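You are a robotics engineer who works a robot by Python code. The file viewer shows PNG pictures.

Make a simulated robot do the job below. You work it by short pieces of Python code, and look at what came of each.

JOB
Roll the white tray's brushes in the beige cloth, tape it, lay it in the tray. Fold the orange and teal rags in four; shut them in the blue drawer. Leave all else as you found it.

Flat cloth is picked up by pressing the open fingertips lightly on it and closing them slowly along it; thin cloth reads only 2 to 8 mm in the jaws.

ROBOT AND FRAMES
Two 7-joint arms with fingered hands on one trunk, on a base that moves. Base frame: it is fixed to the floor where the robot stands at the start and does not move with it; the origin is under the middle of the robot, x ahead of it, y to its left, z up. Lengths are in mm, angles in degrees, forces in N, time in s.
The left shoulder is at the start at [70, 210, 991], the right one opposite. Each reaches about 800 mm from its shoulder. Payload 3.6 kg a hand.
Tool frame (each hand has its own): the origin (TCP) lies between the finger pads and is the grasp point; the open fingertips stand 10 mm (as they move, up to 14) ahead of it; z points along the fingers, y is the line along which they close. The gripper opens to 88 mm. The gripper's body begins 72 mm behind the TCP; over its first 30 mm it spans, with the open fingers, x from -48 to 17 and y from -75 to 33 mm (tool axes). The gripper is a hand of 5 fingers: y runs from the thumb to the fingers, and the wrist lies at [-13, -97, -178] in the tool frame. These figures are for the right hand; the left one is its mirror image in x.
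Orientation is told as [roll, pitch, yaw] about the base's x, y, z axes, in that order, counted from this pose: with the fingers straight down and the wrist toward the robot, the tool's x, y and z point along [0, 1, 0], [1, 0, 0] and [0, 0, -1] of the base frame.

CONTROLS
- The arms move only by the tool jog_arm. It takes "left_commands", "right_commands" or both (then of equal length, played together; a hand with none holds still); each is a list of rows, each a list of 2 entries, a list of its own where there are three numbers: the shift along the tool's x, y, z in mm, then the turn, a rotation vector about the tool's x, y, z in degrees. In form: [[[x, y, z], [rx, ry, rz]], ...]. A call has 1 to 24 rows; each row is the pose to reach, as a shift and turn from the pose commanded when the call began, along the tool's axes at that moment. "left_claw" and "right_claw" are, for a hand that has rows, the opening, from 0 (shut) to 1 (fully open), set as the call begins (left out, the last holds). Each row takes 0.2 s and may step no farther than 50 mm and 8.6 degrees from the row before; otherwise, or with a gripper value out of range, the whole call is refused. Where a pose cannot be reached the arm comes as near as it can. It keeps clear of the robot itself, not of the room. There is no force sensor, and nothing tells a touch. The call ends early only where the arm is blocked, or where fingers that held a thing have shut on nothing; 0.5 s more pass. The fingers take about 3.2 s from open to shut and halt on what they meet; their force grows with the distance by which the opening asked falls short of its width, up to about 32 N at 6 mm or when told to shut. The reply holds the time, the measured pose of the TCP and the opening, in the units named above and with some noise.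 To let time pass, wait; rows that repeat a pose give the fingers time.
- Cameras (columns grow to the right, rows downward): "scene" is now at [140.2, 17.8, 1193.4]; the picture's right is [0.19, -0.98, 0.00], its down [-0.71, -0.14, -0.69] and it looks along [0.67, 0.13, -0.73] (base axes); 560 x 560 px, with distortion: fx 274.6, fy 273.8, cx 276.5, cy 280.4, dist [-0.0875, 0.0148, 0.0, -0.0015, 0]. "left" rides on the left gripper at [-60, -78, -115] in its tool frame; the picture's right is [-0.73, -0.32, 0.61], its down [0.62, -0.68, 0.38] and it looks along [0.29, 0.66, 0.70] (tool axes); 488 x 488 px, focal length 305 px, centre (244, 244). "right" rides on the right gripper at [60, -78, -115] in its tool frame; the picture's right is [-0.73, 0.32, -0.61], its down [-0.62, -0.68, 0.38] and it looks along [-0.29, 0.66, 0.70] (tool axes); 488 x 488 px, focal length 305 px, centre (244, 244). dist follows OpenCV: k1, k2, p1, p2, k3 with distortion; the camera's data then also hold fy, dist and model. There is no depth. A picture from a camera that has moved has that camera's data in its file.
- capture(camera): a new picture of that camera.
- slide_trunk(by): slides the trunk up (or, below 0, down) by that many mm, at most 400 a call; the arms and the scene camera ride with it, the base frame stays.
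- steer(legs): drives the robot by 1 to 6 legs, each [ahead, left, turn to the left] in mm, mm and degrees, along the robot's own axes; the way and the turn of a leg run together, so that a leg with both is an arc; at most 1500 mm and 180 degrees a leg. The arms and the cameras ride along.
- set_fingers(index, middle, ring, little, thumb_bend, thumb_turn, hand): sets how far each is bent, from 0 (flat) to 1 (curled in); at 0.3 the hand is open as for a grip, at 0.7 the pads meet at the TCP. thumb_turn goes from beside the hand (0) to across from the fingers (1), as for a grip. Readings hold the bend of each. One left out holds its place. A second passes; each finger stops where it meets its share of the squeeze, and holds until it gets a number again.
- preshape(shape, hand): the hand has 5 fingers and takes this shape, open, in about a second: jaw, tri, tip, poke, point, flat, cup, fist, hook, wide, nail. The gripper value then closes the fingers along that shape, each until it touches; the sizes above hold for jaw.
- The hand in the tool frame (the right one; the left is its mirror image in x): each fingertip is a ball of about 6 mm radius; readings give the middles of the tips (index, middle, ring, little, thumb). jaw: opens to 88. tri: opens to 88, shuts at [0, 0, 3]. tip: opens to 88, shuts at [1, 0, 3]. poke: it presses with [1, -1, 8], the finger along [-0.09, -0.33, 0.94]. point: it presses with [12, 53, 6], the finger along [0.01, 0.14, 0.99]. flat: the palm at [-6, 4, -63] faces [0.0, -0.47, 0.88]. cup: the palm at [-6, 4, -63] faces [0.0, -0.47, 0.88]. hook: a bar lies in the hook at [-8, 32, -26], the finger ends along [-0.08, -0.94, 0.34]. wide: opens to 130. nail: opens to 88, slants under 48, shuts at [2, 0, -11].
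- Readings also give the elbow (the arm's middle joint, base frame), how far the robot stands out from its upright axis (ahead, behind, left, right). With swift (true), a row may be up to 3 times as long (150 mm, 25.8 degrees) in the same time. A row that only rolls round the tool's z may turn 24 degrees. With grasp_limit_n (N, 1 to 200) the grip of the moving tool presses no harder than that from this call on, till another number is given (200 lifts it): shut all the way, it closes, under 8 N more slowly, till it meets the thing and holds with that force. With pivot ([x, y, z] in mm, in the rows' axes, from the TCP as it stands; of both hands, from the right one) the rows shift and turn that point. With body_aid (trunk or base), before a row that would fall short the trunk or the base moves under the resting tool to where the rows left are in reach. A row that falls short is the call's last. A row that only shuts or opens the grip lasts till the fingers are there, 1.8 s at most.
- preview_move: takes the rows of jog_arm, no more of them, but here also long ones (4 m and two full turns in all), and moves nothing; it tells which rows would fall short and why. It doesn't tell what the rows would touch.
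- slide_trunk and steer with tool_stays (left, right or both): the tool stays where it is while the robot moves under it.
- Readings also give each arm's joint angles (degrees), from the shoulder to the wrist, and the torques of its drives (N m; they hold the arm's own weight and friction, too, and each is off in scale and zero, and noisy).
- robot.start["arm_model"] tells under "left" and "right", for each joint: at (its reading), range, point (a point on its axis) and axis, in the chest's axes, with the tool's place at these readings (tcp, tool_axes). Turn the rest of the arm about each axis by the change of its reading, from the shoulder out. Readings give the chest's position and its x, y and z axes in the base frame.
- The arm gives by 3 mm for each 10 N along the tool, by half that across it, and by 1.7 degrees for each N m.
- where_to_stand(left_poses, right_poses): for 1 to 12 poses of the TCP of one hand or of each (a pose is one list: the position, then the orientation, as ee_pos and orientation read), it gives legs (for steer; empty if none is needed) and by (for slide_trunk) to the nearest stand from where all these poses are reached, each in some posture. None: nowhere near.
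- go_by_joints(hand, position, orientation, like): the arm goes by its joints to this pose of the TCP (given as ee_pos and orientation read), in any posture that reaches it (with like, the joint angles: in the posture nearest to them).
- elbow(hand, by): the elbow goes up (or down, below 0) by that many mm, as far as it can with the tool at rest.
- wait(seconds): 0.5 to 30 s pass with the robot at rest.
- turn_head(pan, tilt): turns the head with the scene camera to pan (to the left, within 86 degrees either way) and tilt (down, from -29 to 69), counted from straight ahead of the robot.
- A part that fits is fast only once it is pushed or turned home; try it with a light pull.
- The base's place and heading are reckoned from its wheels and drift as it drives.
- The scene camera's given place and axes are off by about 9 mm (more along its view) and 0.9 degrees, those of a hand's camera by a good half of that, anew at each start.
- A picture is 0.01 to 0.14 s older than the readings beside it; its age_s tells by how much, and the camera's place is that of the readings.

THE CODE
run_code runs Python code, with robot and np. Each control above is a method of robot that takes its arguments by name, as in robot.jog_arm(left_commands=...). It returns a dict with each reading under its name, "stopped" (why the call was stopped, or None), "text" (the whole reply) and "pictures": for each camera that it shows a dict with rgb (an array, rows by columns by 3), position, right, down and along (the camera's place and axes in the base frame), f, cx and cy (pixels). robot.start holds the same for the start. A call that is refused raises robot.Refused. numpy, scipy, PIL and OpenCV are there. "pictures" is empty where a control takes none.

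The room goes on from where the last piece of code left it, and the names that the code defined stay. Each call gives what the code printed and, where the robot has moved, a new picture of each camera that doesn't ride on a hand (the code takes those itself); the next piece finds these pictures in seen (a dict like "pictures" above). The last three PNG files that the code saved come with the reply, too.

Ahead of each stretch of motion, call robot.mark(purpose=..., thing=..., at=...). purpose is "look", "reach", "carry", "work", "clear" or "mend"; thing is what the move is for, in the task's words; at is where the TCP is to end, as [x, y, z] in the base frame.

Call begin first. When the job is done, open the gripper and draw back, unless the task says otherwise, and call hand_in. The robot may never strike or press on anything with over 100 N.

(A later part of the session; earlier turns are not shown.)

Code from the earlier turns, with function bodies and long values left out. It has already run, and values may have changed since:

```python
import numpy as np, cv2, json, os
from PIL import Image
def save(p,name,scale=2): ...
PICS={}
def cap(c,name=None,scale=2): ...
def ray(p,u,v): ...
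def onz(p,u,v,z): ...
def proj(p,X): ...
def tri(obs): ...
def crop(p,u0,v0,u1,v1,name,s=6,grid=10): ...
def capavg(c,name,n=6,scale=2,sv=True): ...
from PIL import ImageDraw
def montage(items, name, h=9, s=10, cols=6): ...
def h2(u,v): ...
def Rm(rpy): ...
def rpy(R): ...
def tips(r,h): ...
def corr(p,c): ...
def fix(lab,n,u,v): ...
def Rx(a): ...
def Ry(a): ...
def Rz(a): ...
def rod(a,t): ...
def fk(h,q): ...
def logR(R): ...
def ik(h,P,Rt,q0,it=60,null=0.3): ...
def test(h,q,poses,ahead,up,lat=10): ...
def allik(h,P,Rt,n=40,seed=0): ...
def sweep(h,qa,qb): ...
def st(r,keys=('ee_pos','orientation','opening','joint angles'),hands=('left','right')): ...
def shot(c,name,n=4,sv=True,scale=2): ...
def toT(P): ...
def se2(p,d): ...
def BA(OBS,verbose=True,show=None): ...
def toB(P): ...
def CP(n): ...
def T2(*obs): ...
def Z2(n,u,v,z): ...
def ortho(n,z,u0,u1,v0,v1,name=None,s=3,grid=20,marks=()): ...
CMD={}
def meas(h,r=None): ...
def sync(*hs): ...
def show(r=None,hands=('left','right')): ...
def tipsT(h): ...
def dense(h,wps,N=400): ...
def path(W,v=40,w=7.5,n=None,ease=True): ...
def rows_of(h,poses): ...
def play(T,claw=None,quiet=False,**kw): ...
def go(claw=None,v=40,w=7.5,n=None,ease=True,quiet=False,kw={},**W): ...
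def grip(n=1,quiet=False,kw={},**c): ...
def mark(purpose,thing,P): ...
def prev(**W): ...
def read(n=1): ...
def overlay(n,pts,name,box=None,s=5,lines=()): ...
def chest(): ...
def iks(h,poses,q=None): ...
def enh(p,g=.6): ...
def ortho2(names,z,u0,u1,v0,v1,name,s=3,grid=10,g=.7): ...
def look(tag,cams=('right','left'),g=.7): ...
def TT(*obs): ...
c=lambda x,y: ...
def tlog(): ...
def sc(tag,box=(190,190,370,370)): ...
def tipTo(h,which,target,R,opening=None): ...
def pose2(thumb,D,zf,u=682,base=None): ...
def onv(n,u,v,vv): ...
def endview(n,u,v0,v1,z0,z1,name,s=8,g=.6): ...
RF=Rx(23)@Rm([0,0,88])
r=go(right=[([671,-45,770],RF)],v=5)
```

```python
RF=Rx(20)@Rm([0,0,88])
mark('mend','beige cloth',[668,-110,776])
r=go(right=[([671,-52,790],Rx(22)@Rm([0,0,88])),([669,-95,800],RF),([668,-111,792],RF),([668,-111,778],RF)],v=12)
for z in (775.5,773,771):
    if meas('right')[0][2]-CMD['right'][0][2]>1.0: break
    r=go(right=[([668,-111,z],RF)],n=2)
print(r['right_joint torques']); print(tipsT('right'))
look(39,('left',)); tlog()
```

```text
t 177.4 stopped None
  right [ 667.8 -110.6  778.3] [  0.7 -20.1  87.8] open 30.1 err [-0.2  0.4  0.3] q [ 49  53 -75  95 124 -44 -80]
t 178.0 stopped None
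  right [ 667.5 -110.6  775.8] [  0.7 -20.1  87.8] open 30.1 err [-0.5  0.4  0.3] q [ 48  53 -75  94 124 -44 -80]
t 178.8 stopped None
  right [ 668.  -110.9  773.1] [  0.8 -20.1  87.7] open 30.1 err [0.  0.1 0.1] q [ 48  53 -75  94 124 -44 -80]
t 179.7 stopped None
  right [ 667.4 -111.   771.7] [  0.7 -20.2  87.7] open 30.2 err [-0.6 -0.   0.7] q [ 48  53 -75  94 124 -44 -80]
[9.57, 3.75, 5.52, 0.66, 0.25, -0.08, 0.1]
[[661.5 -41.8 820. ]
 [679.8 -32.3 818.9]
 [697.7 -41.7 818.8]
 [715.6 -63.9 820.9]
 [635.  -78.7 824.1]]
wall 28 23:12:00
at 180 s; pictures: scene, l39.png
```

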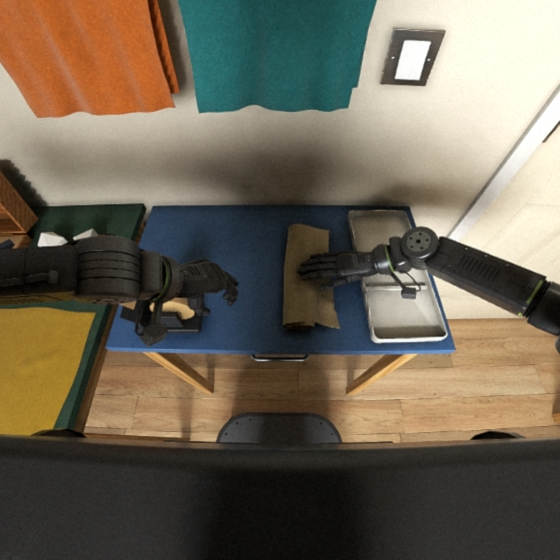

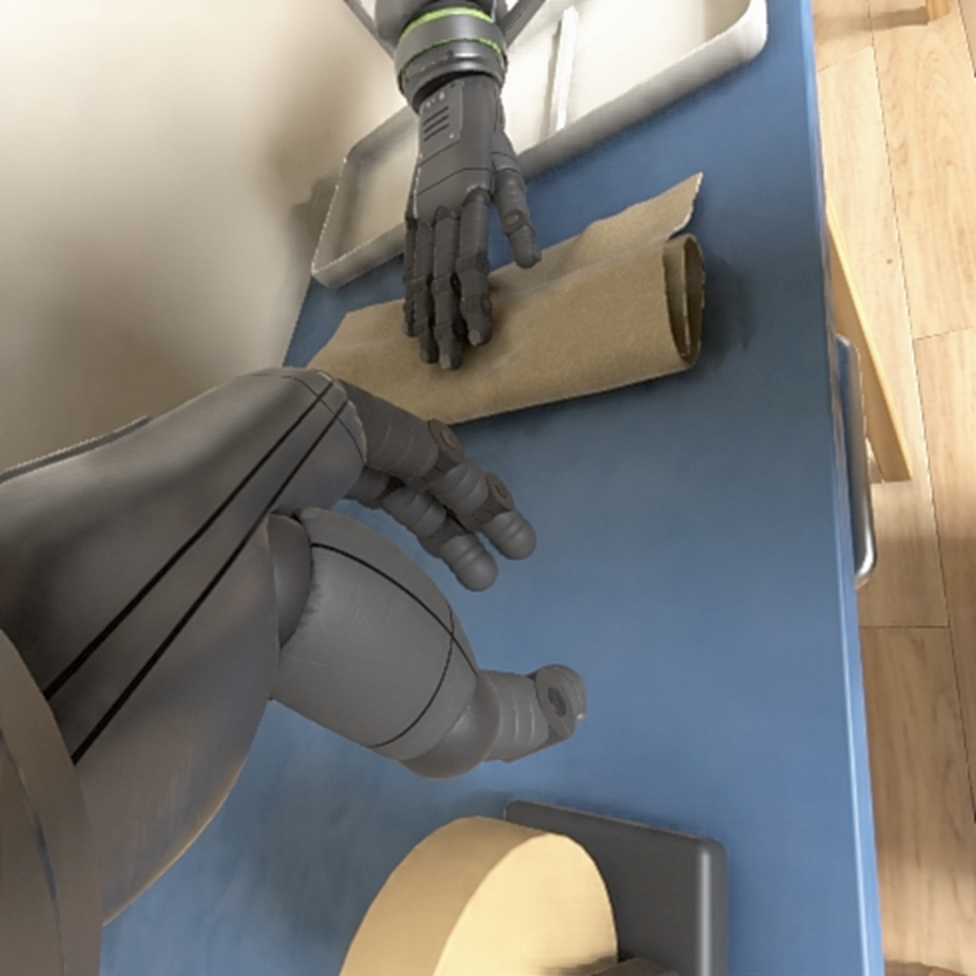

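```python
mark('work','beige cloth',[670,-42,770])
r=go(right=[([668,-108,769.7],RF),([669,-78,769.5],RF)],v=5); print(r['right_joint torques'])
look(40); sc(40); tlog()
```

```text
t 182.1 stopped None
  right [668.6 -78.3 770. ] [  0.7 -20.4  87.7] open 30.2 err [-0.4 -0.3  0.5] q [ 50  49 -78  94 121 -41 -77]
[10.58, 3.07, 5.36, 0.7, 0.06, 0.0, 0.17]
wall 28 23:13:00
at 182 s; pictures: scene, r40.png, l40.png, c1.png
```

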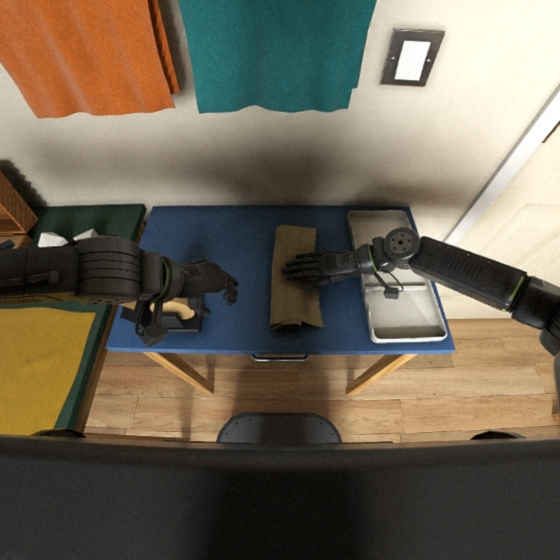

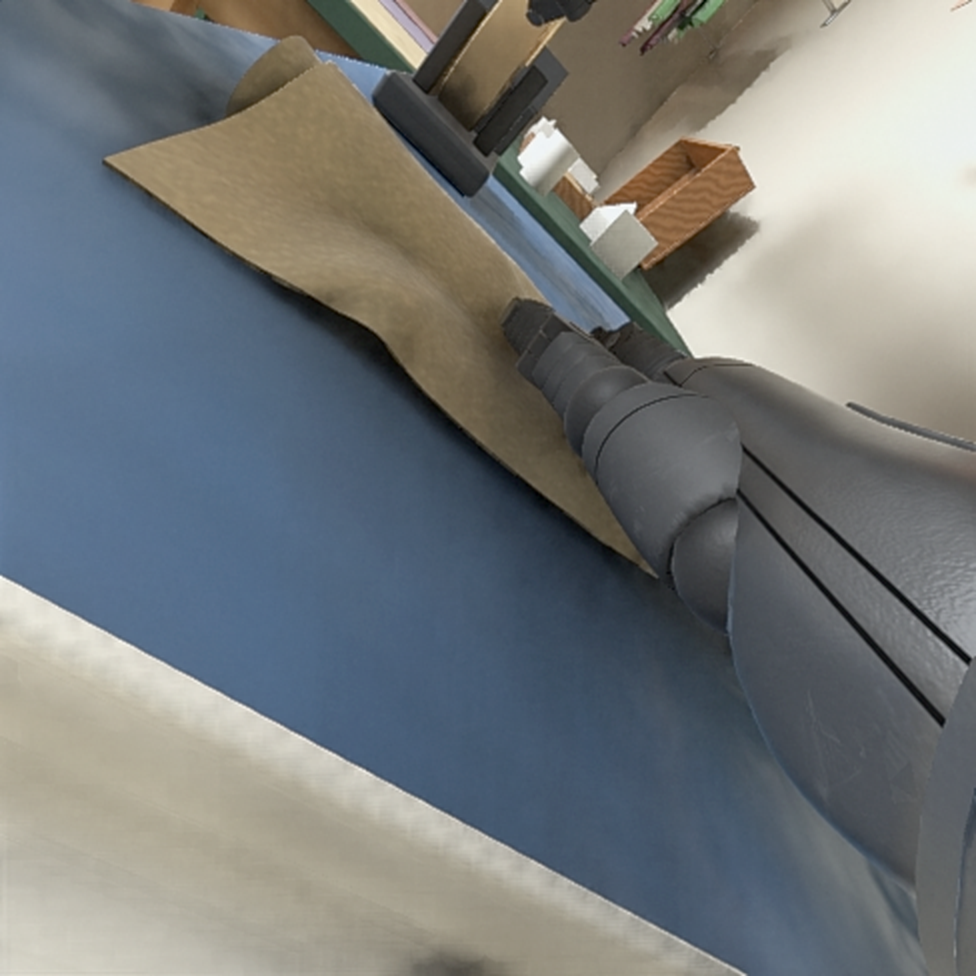

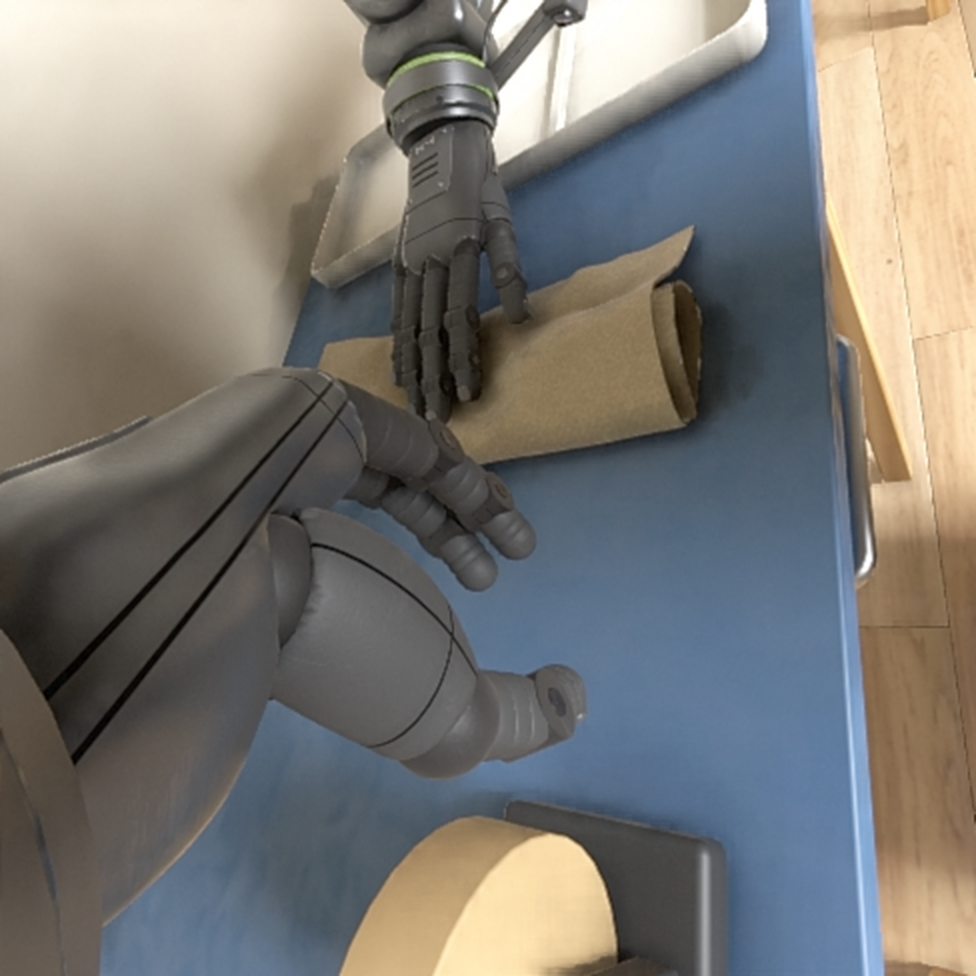

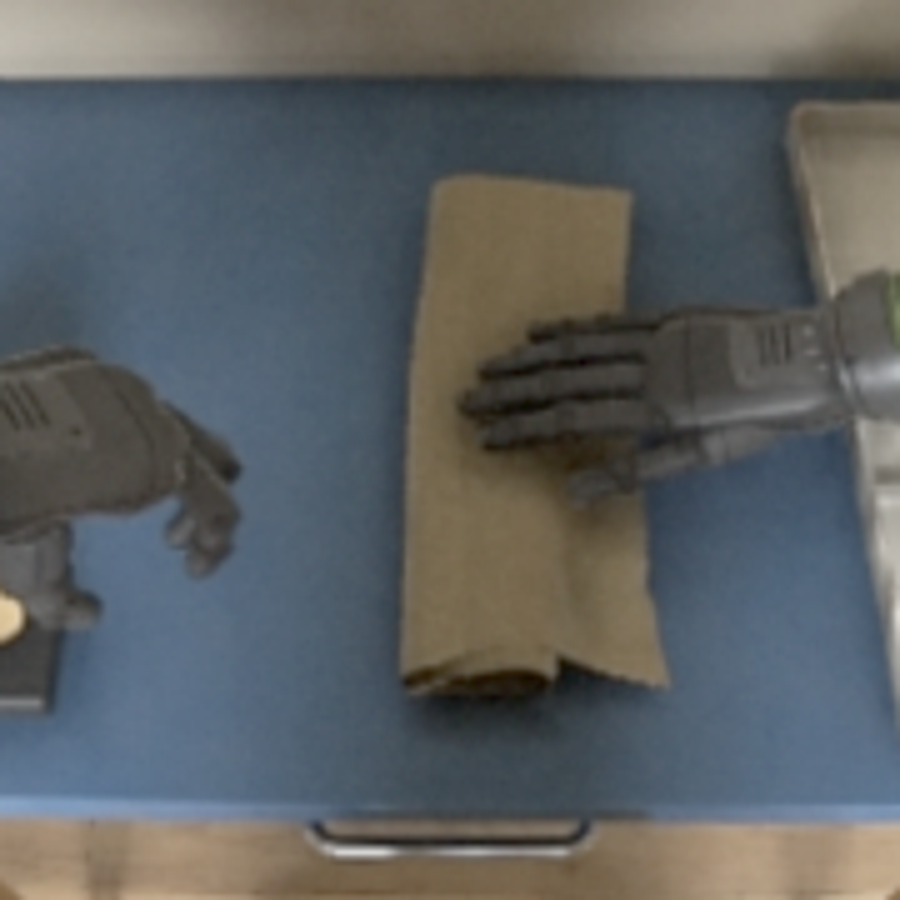

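```python
RR=Rm([0,0,88]); RG=Rx(8)@RR
mark('reach','beige cloth',[668,-23,818])
r=go(right=[([669,-78,800],RF),([668,-55,850],Rx(13)@RR),([668,-26,872],RG)],v=22)
r=robot.preshape(shape='tri',hand='right'); show(r,['right'])
look(41); shot('scene','s41',sv=False); ortho2(['s41','r41'],812,520,830,-100,60,'c1.png',s=3,g=.8); tlog()
```

```text
t 184.3 stopped None
  right [668.  -25.9 871.8] [ 0.3 -8.1 87.8] open 30.2 err [-0.   0.1 -0.2] q [ 72  45 -87 108  99 -45 -35]
t 185.2 stopped None
  right [668.  -25.9 871.7] [ 0.3 -8.2 87.8] open 82.3 err [-0.   0.1 -0.3] q [ 72  45 -87 108  99 -45 -35]
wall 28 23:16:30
at 185 s; pictures: scene, r41.png, l41.png, c1.png
```

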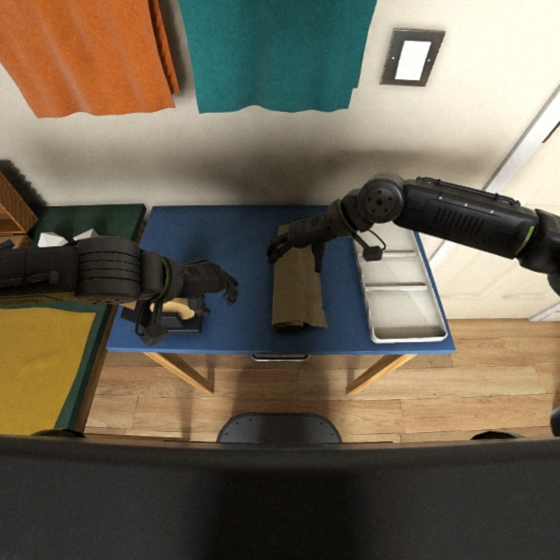

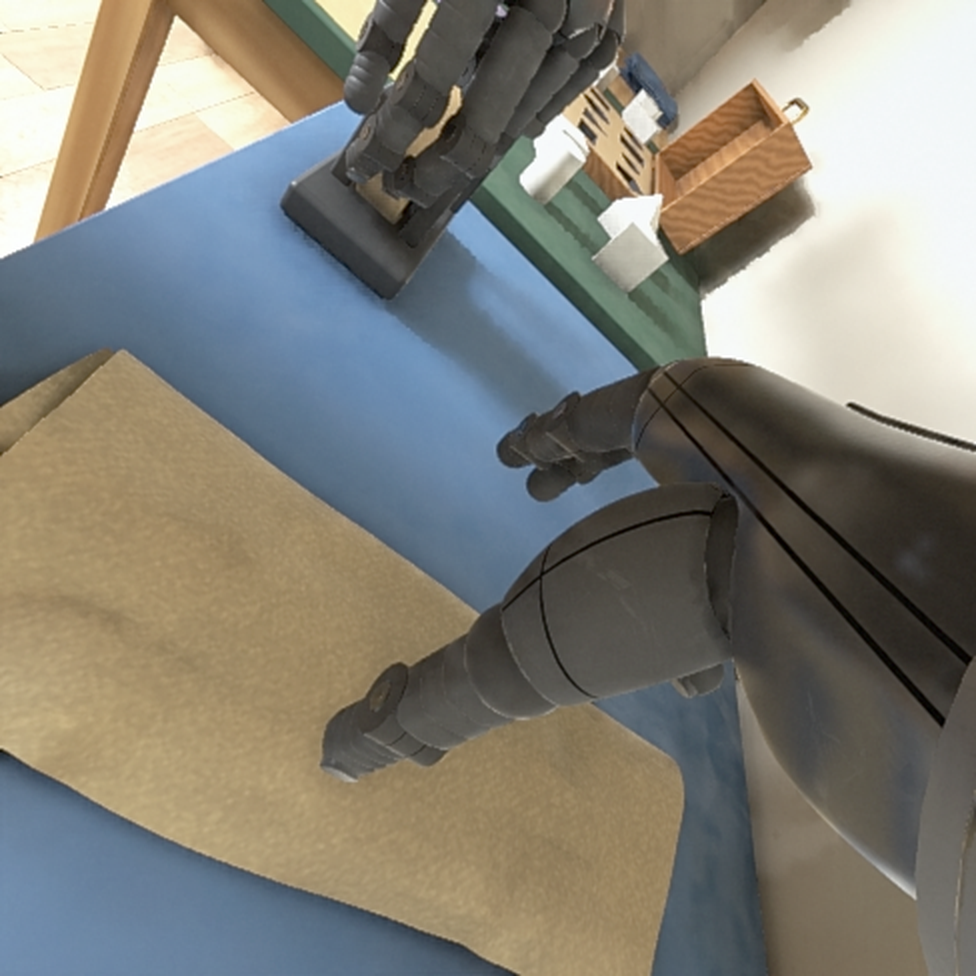

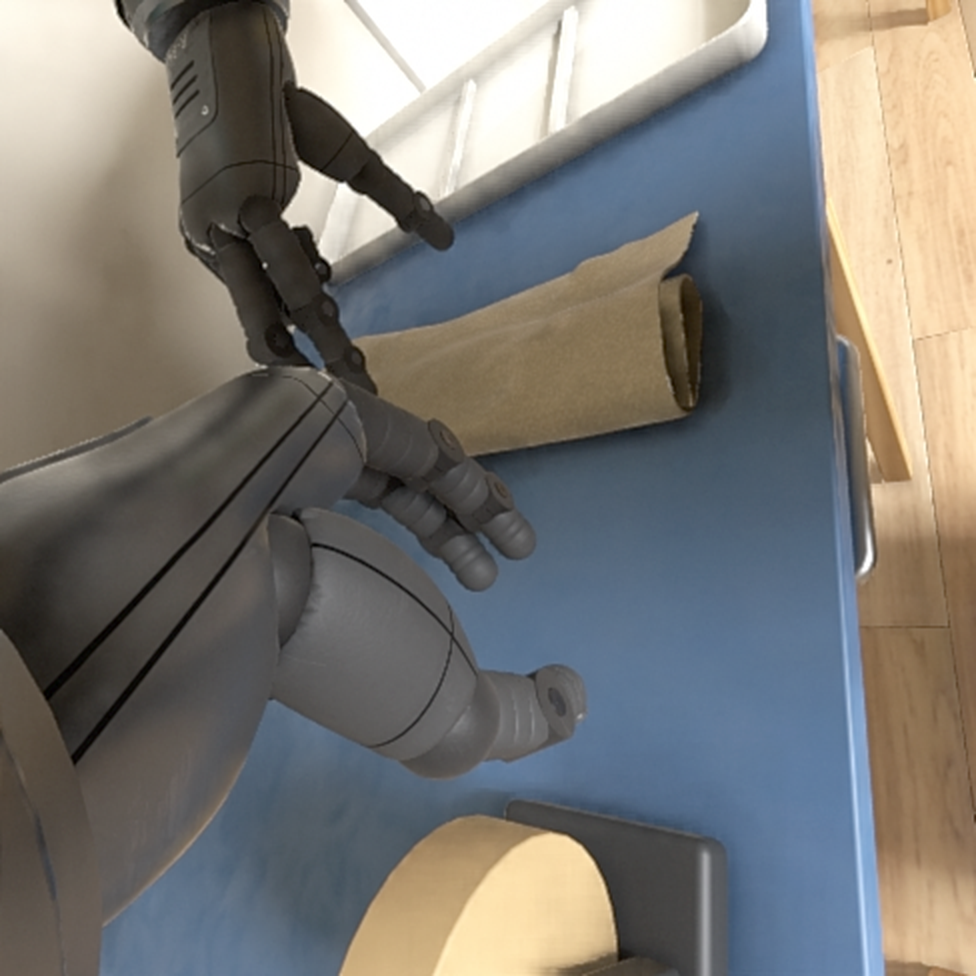

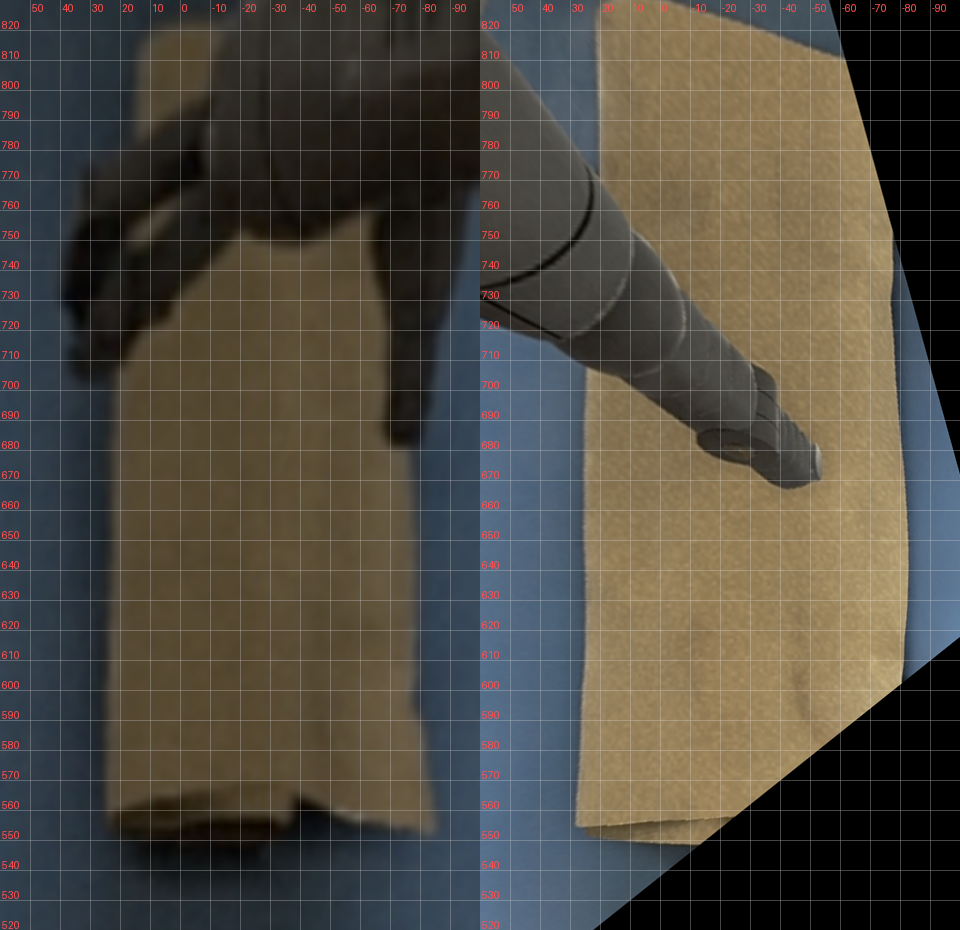

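```python
print(CMD)
look('42',('left','right'))
s=shot('scene','s42')
```

```text
{'left': (array([565., 118., 885.]), array([[ 0.8,  0.6, -0. ],
       [ 0.6, -0.8,  0. ],
       [-0. , -0. , -1. ]])), 'right': (array([668., -26., 872.]), array([[-1. ,  0. , -0. ],
       [ 0. ,  1. ,  0.1],
       [ 0. ,  0.1, -1. ]]))}
at 185 s; pictures: l42.png, r42.png, s42.png
```

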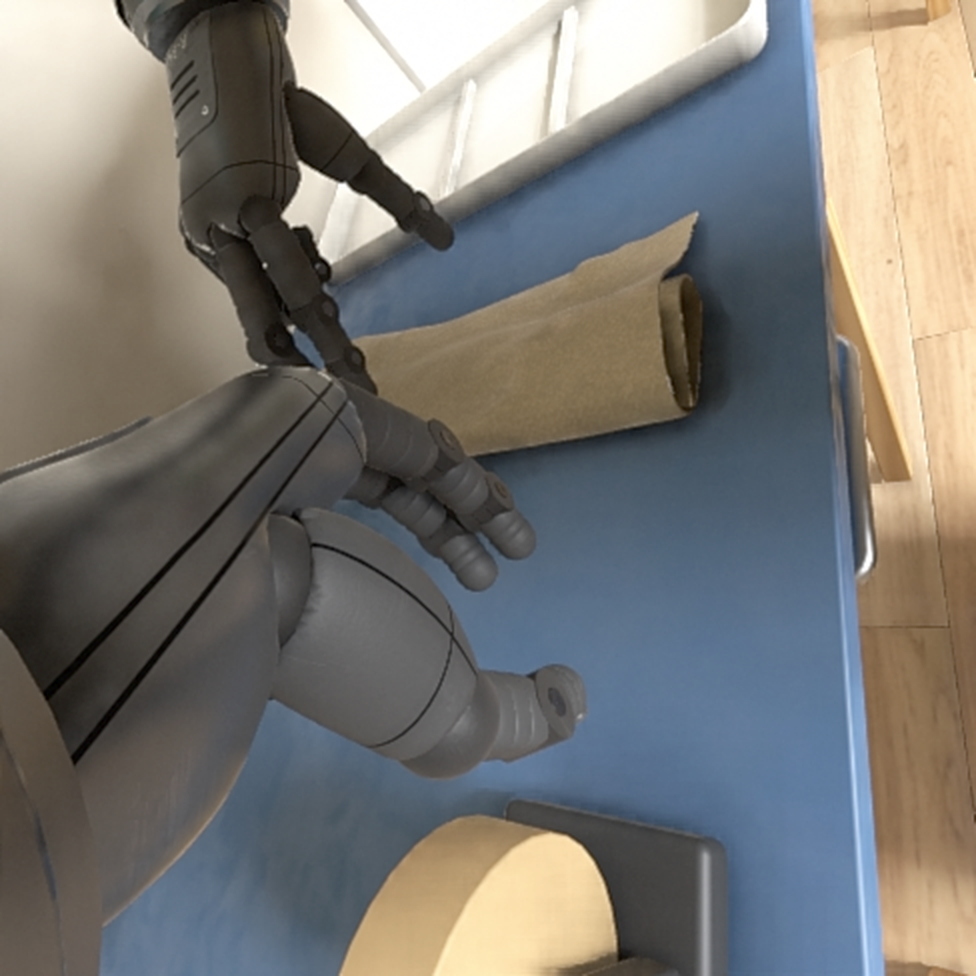

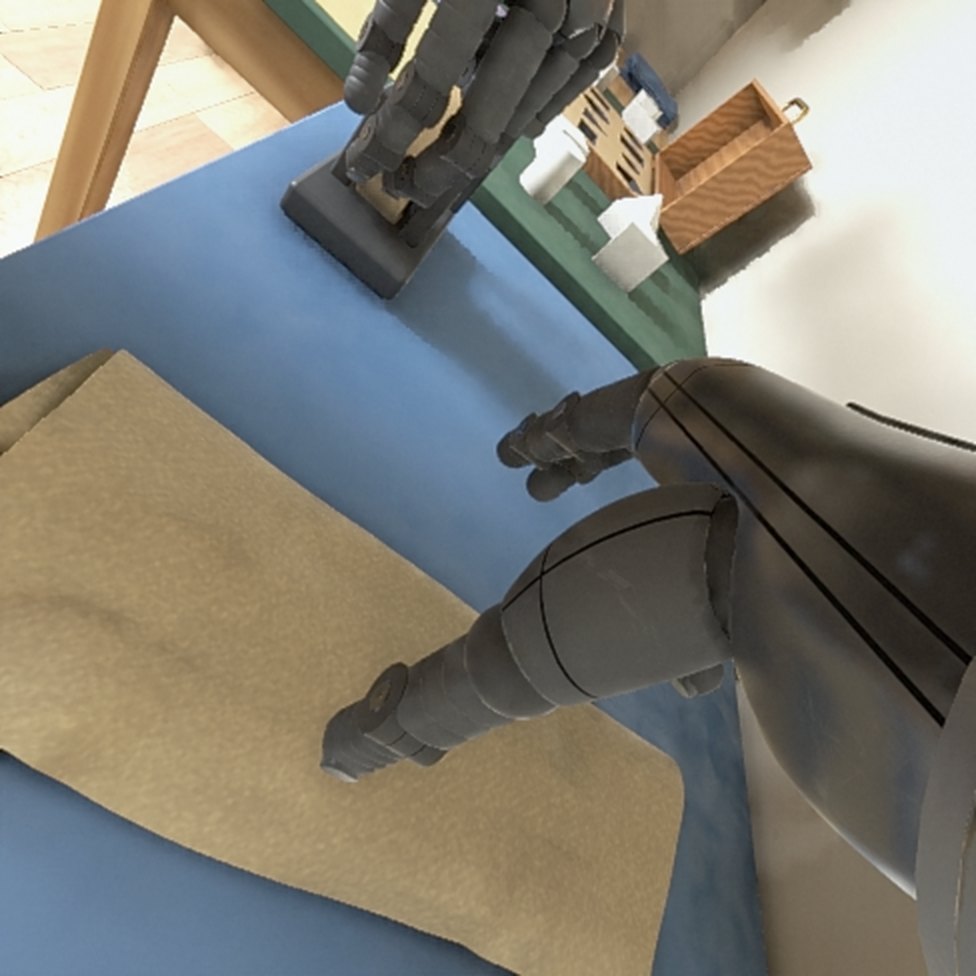

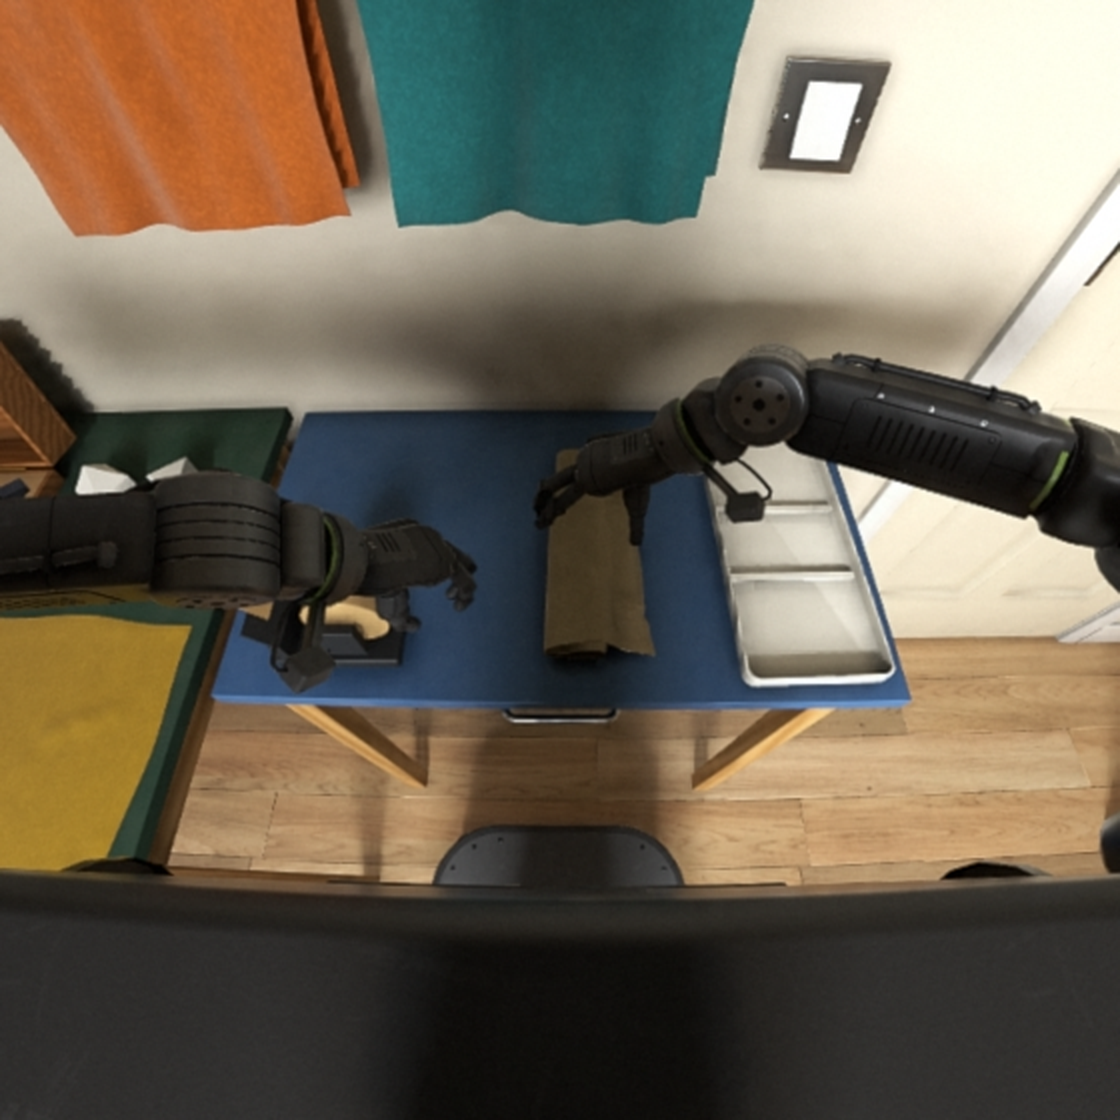

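```python
import linecache
print(tipsT('right')); print(tipsT('left'))
endview('l42',552,-100,50,790,850,'e1.png')
ortho2(['l42','r42','s42'],815,520,840,-110,60,'o1.png',s=3)
```

```text
[[662.3  26.1 878. ]
 [677.2  24.9 875.9]
 [688.7 -38.2 911.3]
 [699.8 -41.1 914.9]
 [657.7 -68.9 862. ]]
[[572.3  97.9 882.1]
 [584.2 106.8 881.4]
 [580.6 136.4 931.6]
 [588.6 143.2 937.1]
 [552.8 137.3 882.9]]
at 185 s; pictures: e1.png, o1.png
```

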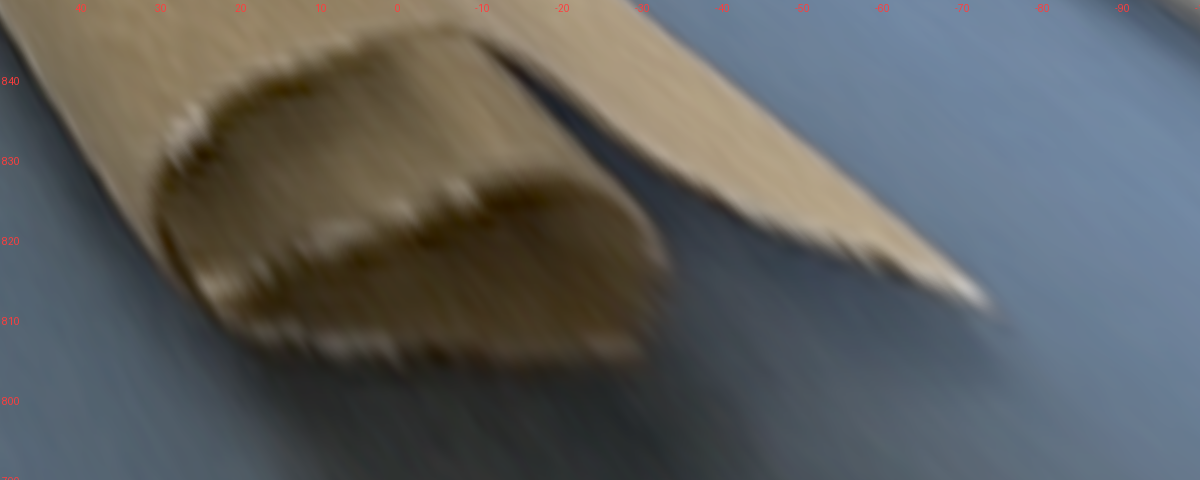

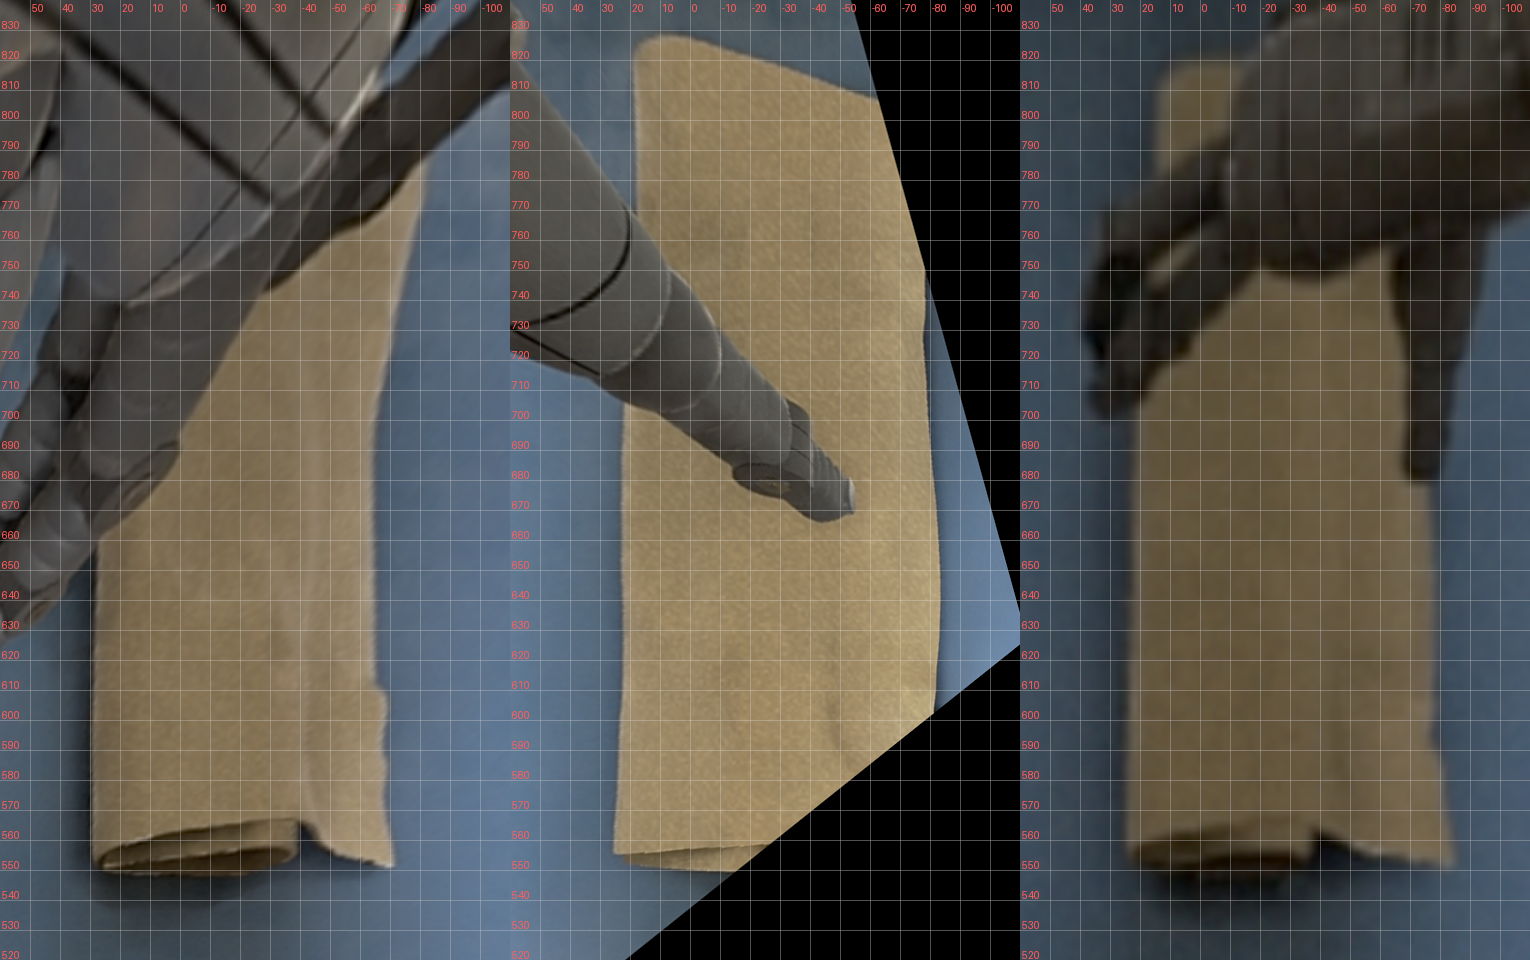

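```python
A=tipTo('right',1,(672,-4,818.5),RG,40); print(A)
mark('reach','beige cloth roll',A)
go(right=[(A+[0,1,25],RG),(A,RG)],claw={'right':40},n=9)
print(tipsT('right'))
look('43',('left',))
B=tipTo('right',1,(672,-8,819),RG,2); print(B)
mark('work','beige cloth roll',B)
go(right=[(B,RG)],claw={'right':0},n=8,ease=False,kw=dict(grasp_limit_n=12))
print(tipsT('right'))
look('44',('left','right'))
```

```text
[671.1 -30.1 817.9]
t 187.3 stopped None
  right [670.8 -29.9 818.5] [ 0.3 -8.3 87.8] open 38.5 err [-0.3  0.2  0.6] q [ 67  43 -90 103  99 -40 -42]
[[664.9  -3.5 819.4]
 [679.5  -3.9 819.6]
 [691.5 -43.3 862.6]
 [701.6 -45.4 868.9]
 [669.2 -54.9 811.9]]
[671.8 -15.3 821. ]
t 189.5 stopped None
  right [671.3 -15.1 821.7] [ 0.3 -8.2 87.8] open 0.0 err [-0.5  0.2  0.7] q [ 68  41 -90 102  97 -40 -39]
[[663.8 -14.9 818.5]
 [677.9 -12.8 818.4]
 [692.  -28.9 867.2]
 [701.2 -31.  873.1]
 [671.3 -30.5 816. ]]
at 190 s; pictures: scene, l43.png, l44.png, r44.png
```

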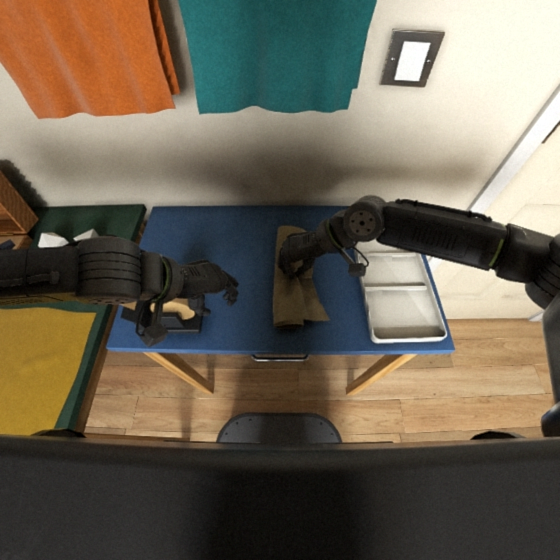

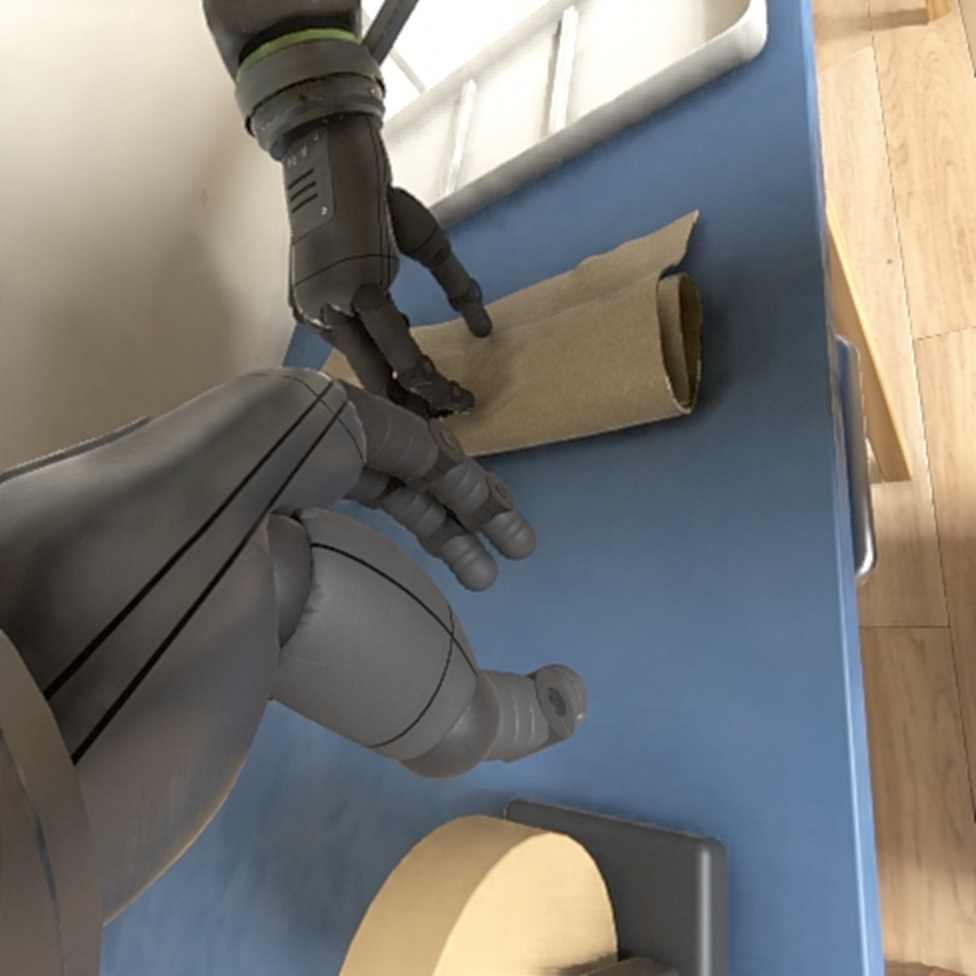

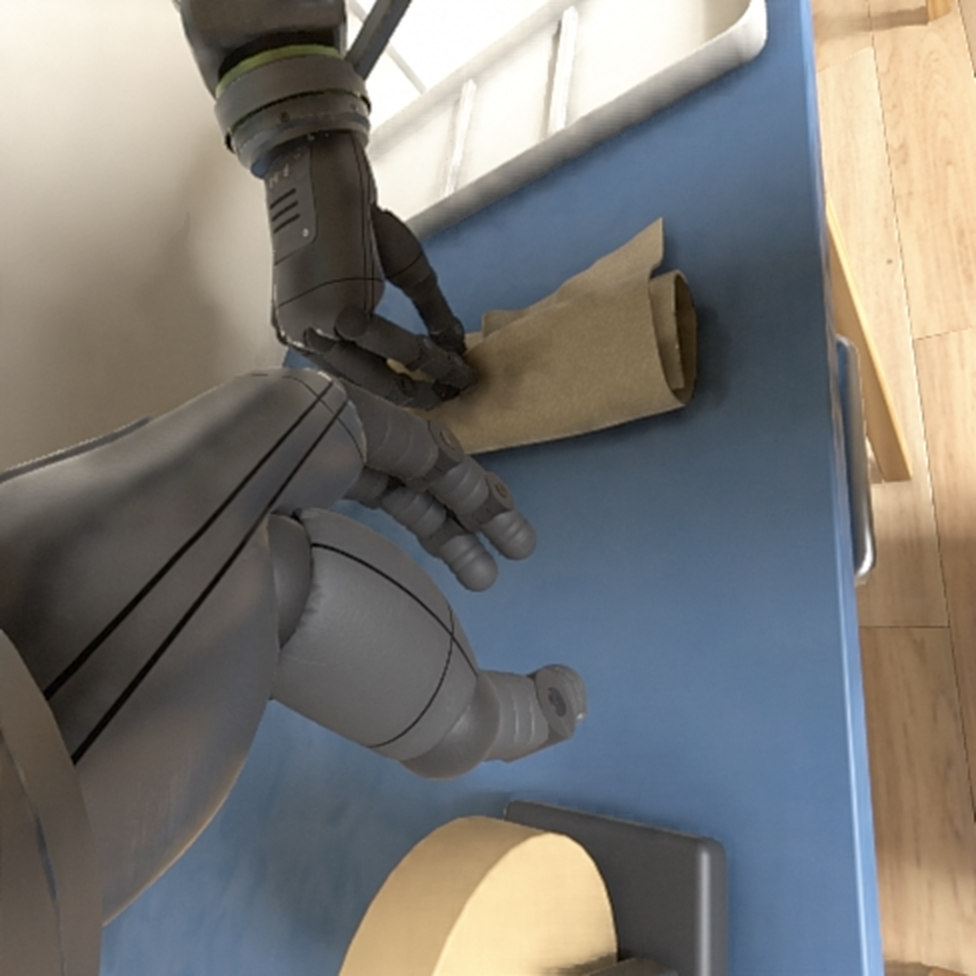

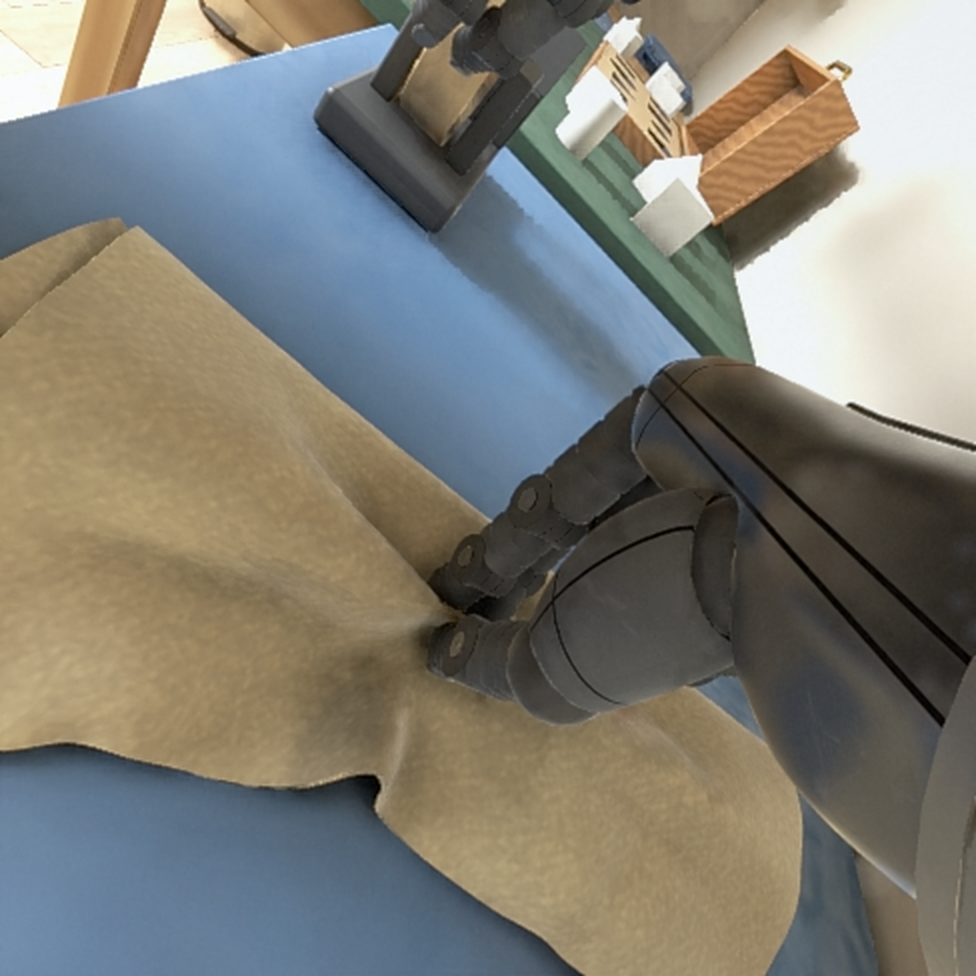

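```python
mark('work','beige cloth roll',(672,-20,843))
go(right=[((672,-20,843),RG)],claw={'right':0},n=5,kw=dict(grasp_limit_n=18))
print(tipsT('right'))
look('45',('left','right'))
sc('45',(220,190,400,370))
```

```text
t 191.2 stopped None
  right [671.3 -19.6 842.7] [ 0.3 -8.2 87.8] open 0.0 err [-0.7  0.4 -0.3] q [ 70  42 -89 105  98 -42 -37]
[[663.9 -19.4 839.5]
 [679.4 -17.9 839.9]
 [692.7 -32.1 896.9]
 [701.7 -33.2 901.4]
 [673.  -30.1 837.7]]
at 191 s; pictures: scene, l45.png, r45.png, c1.png
```

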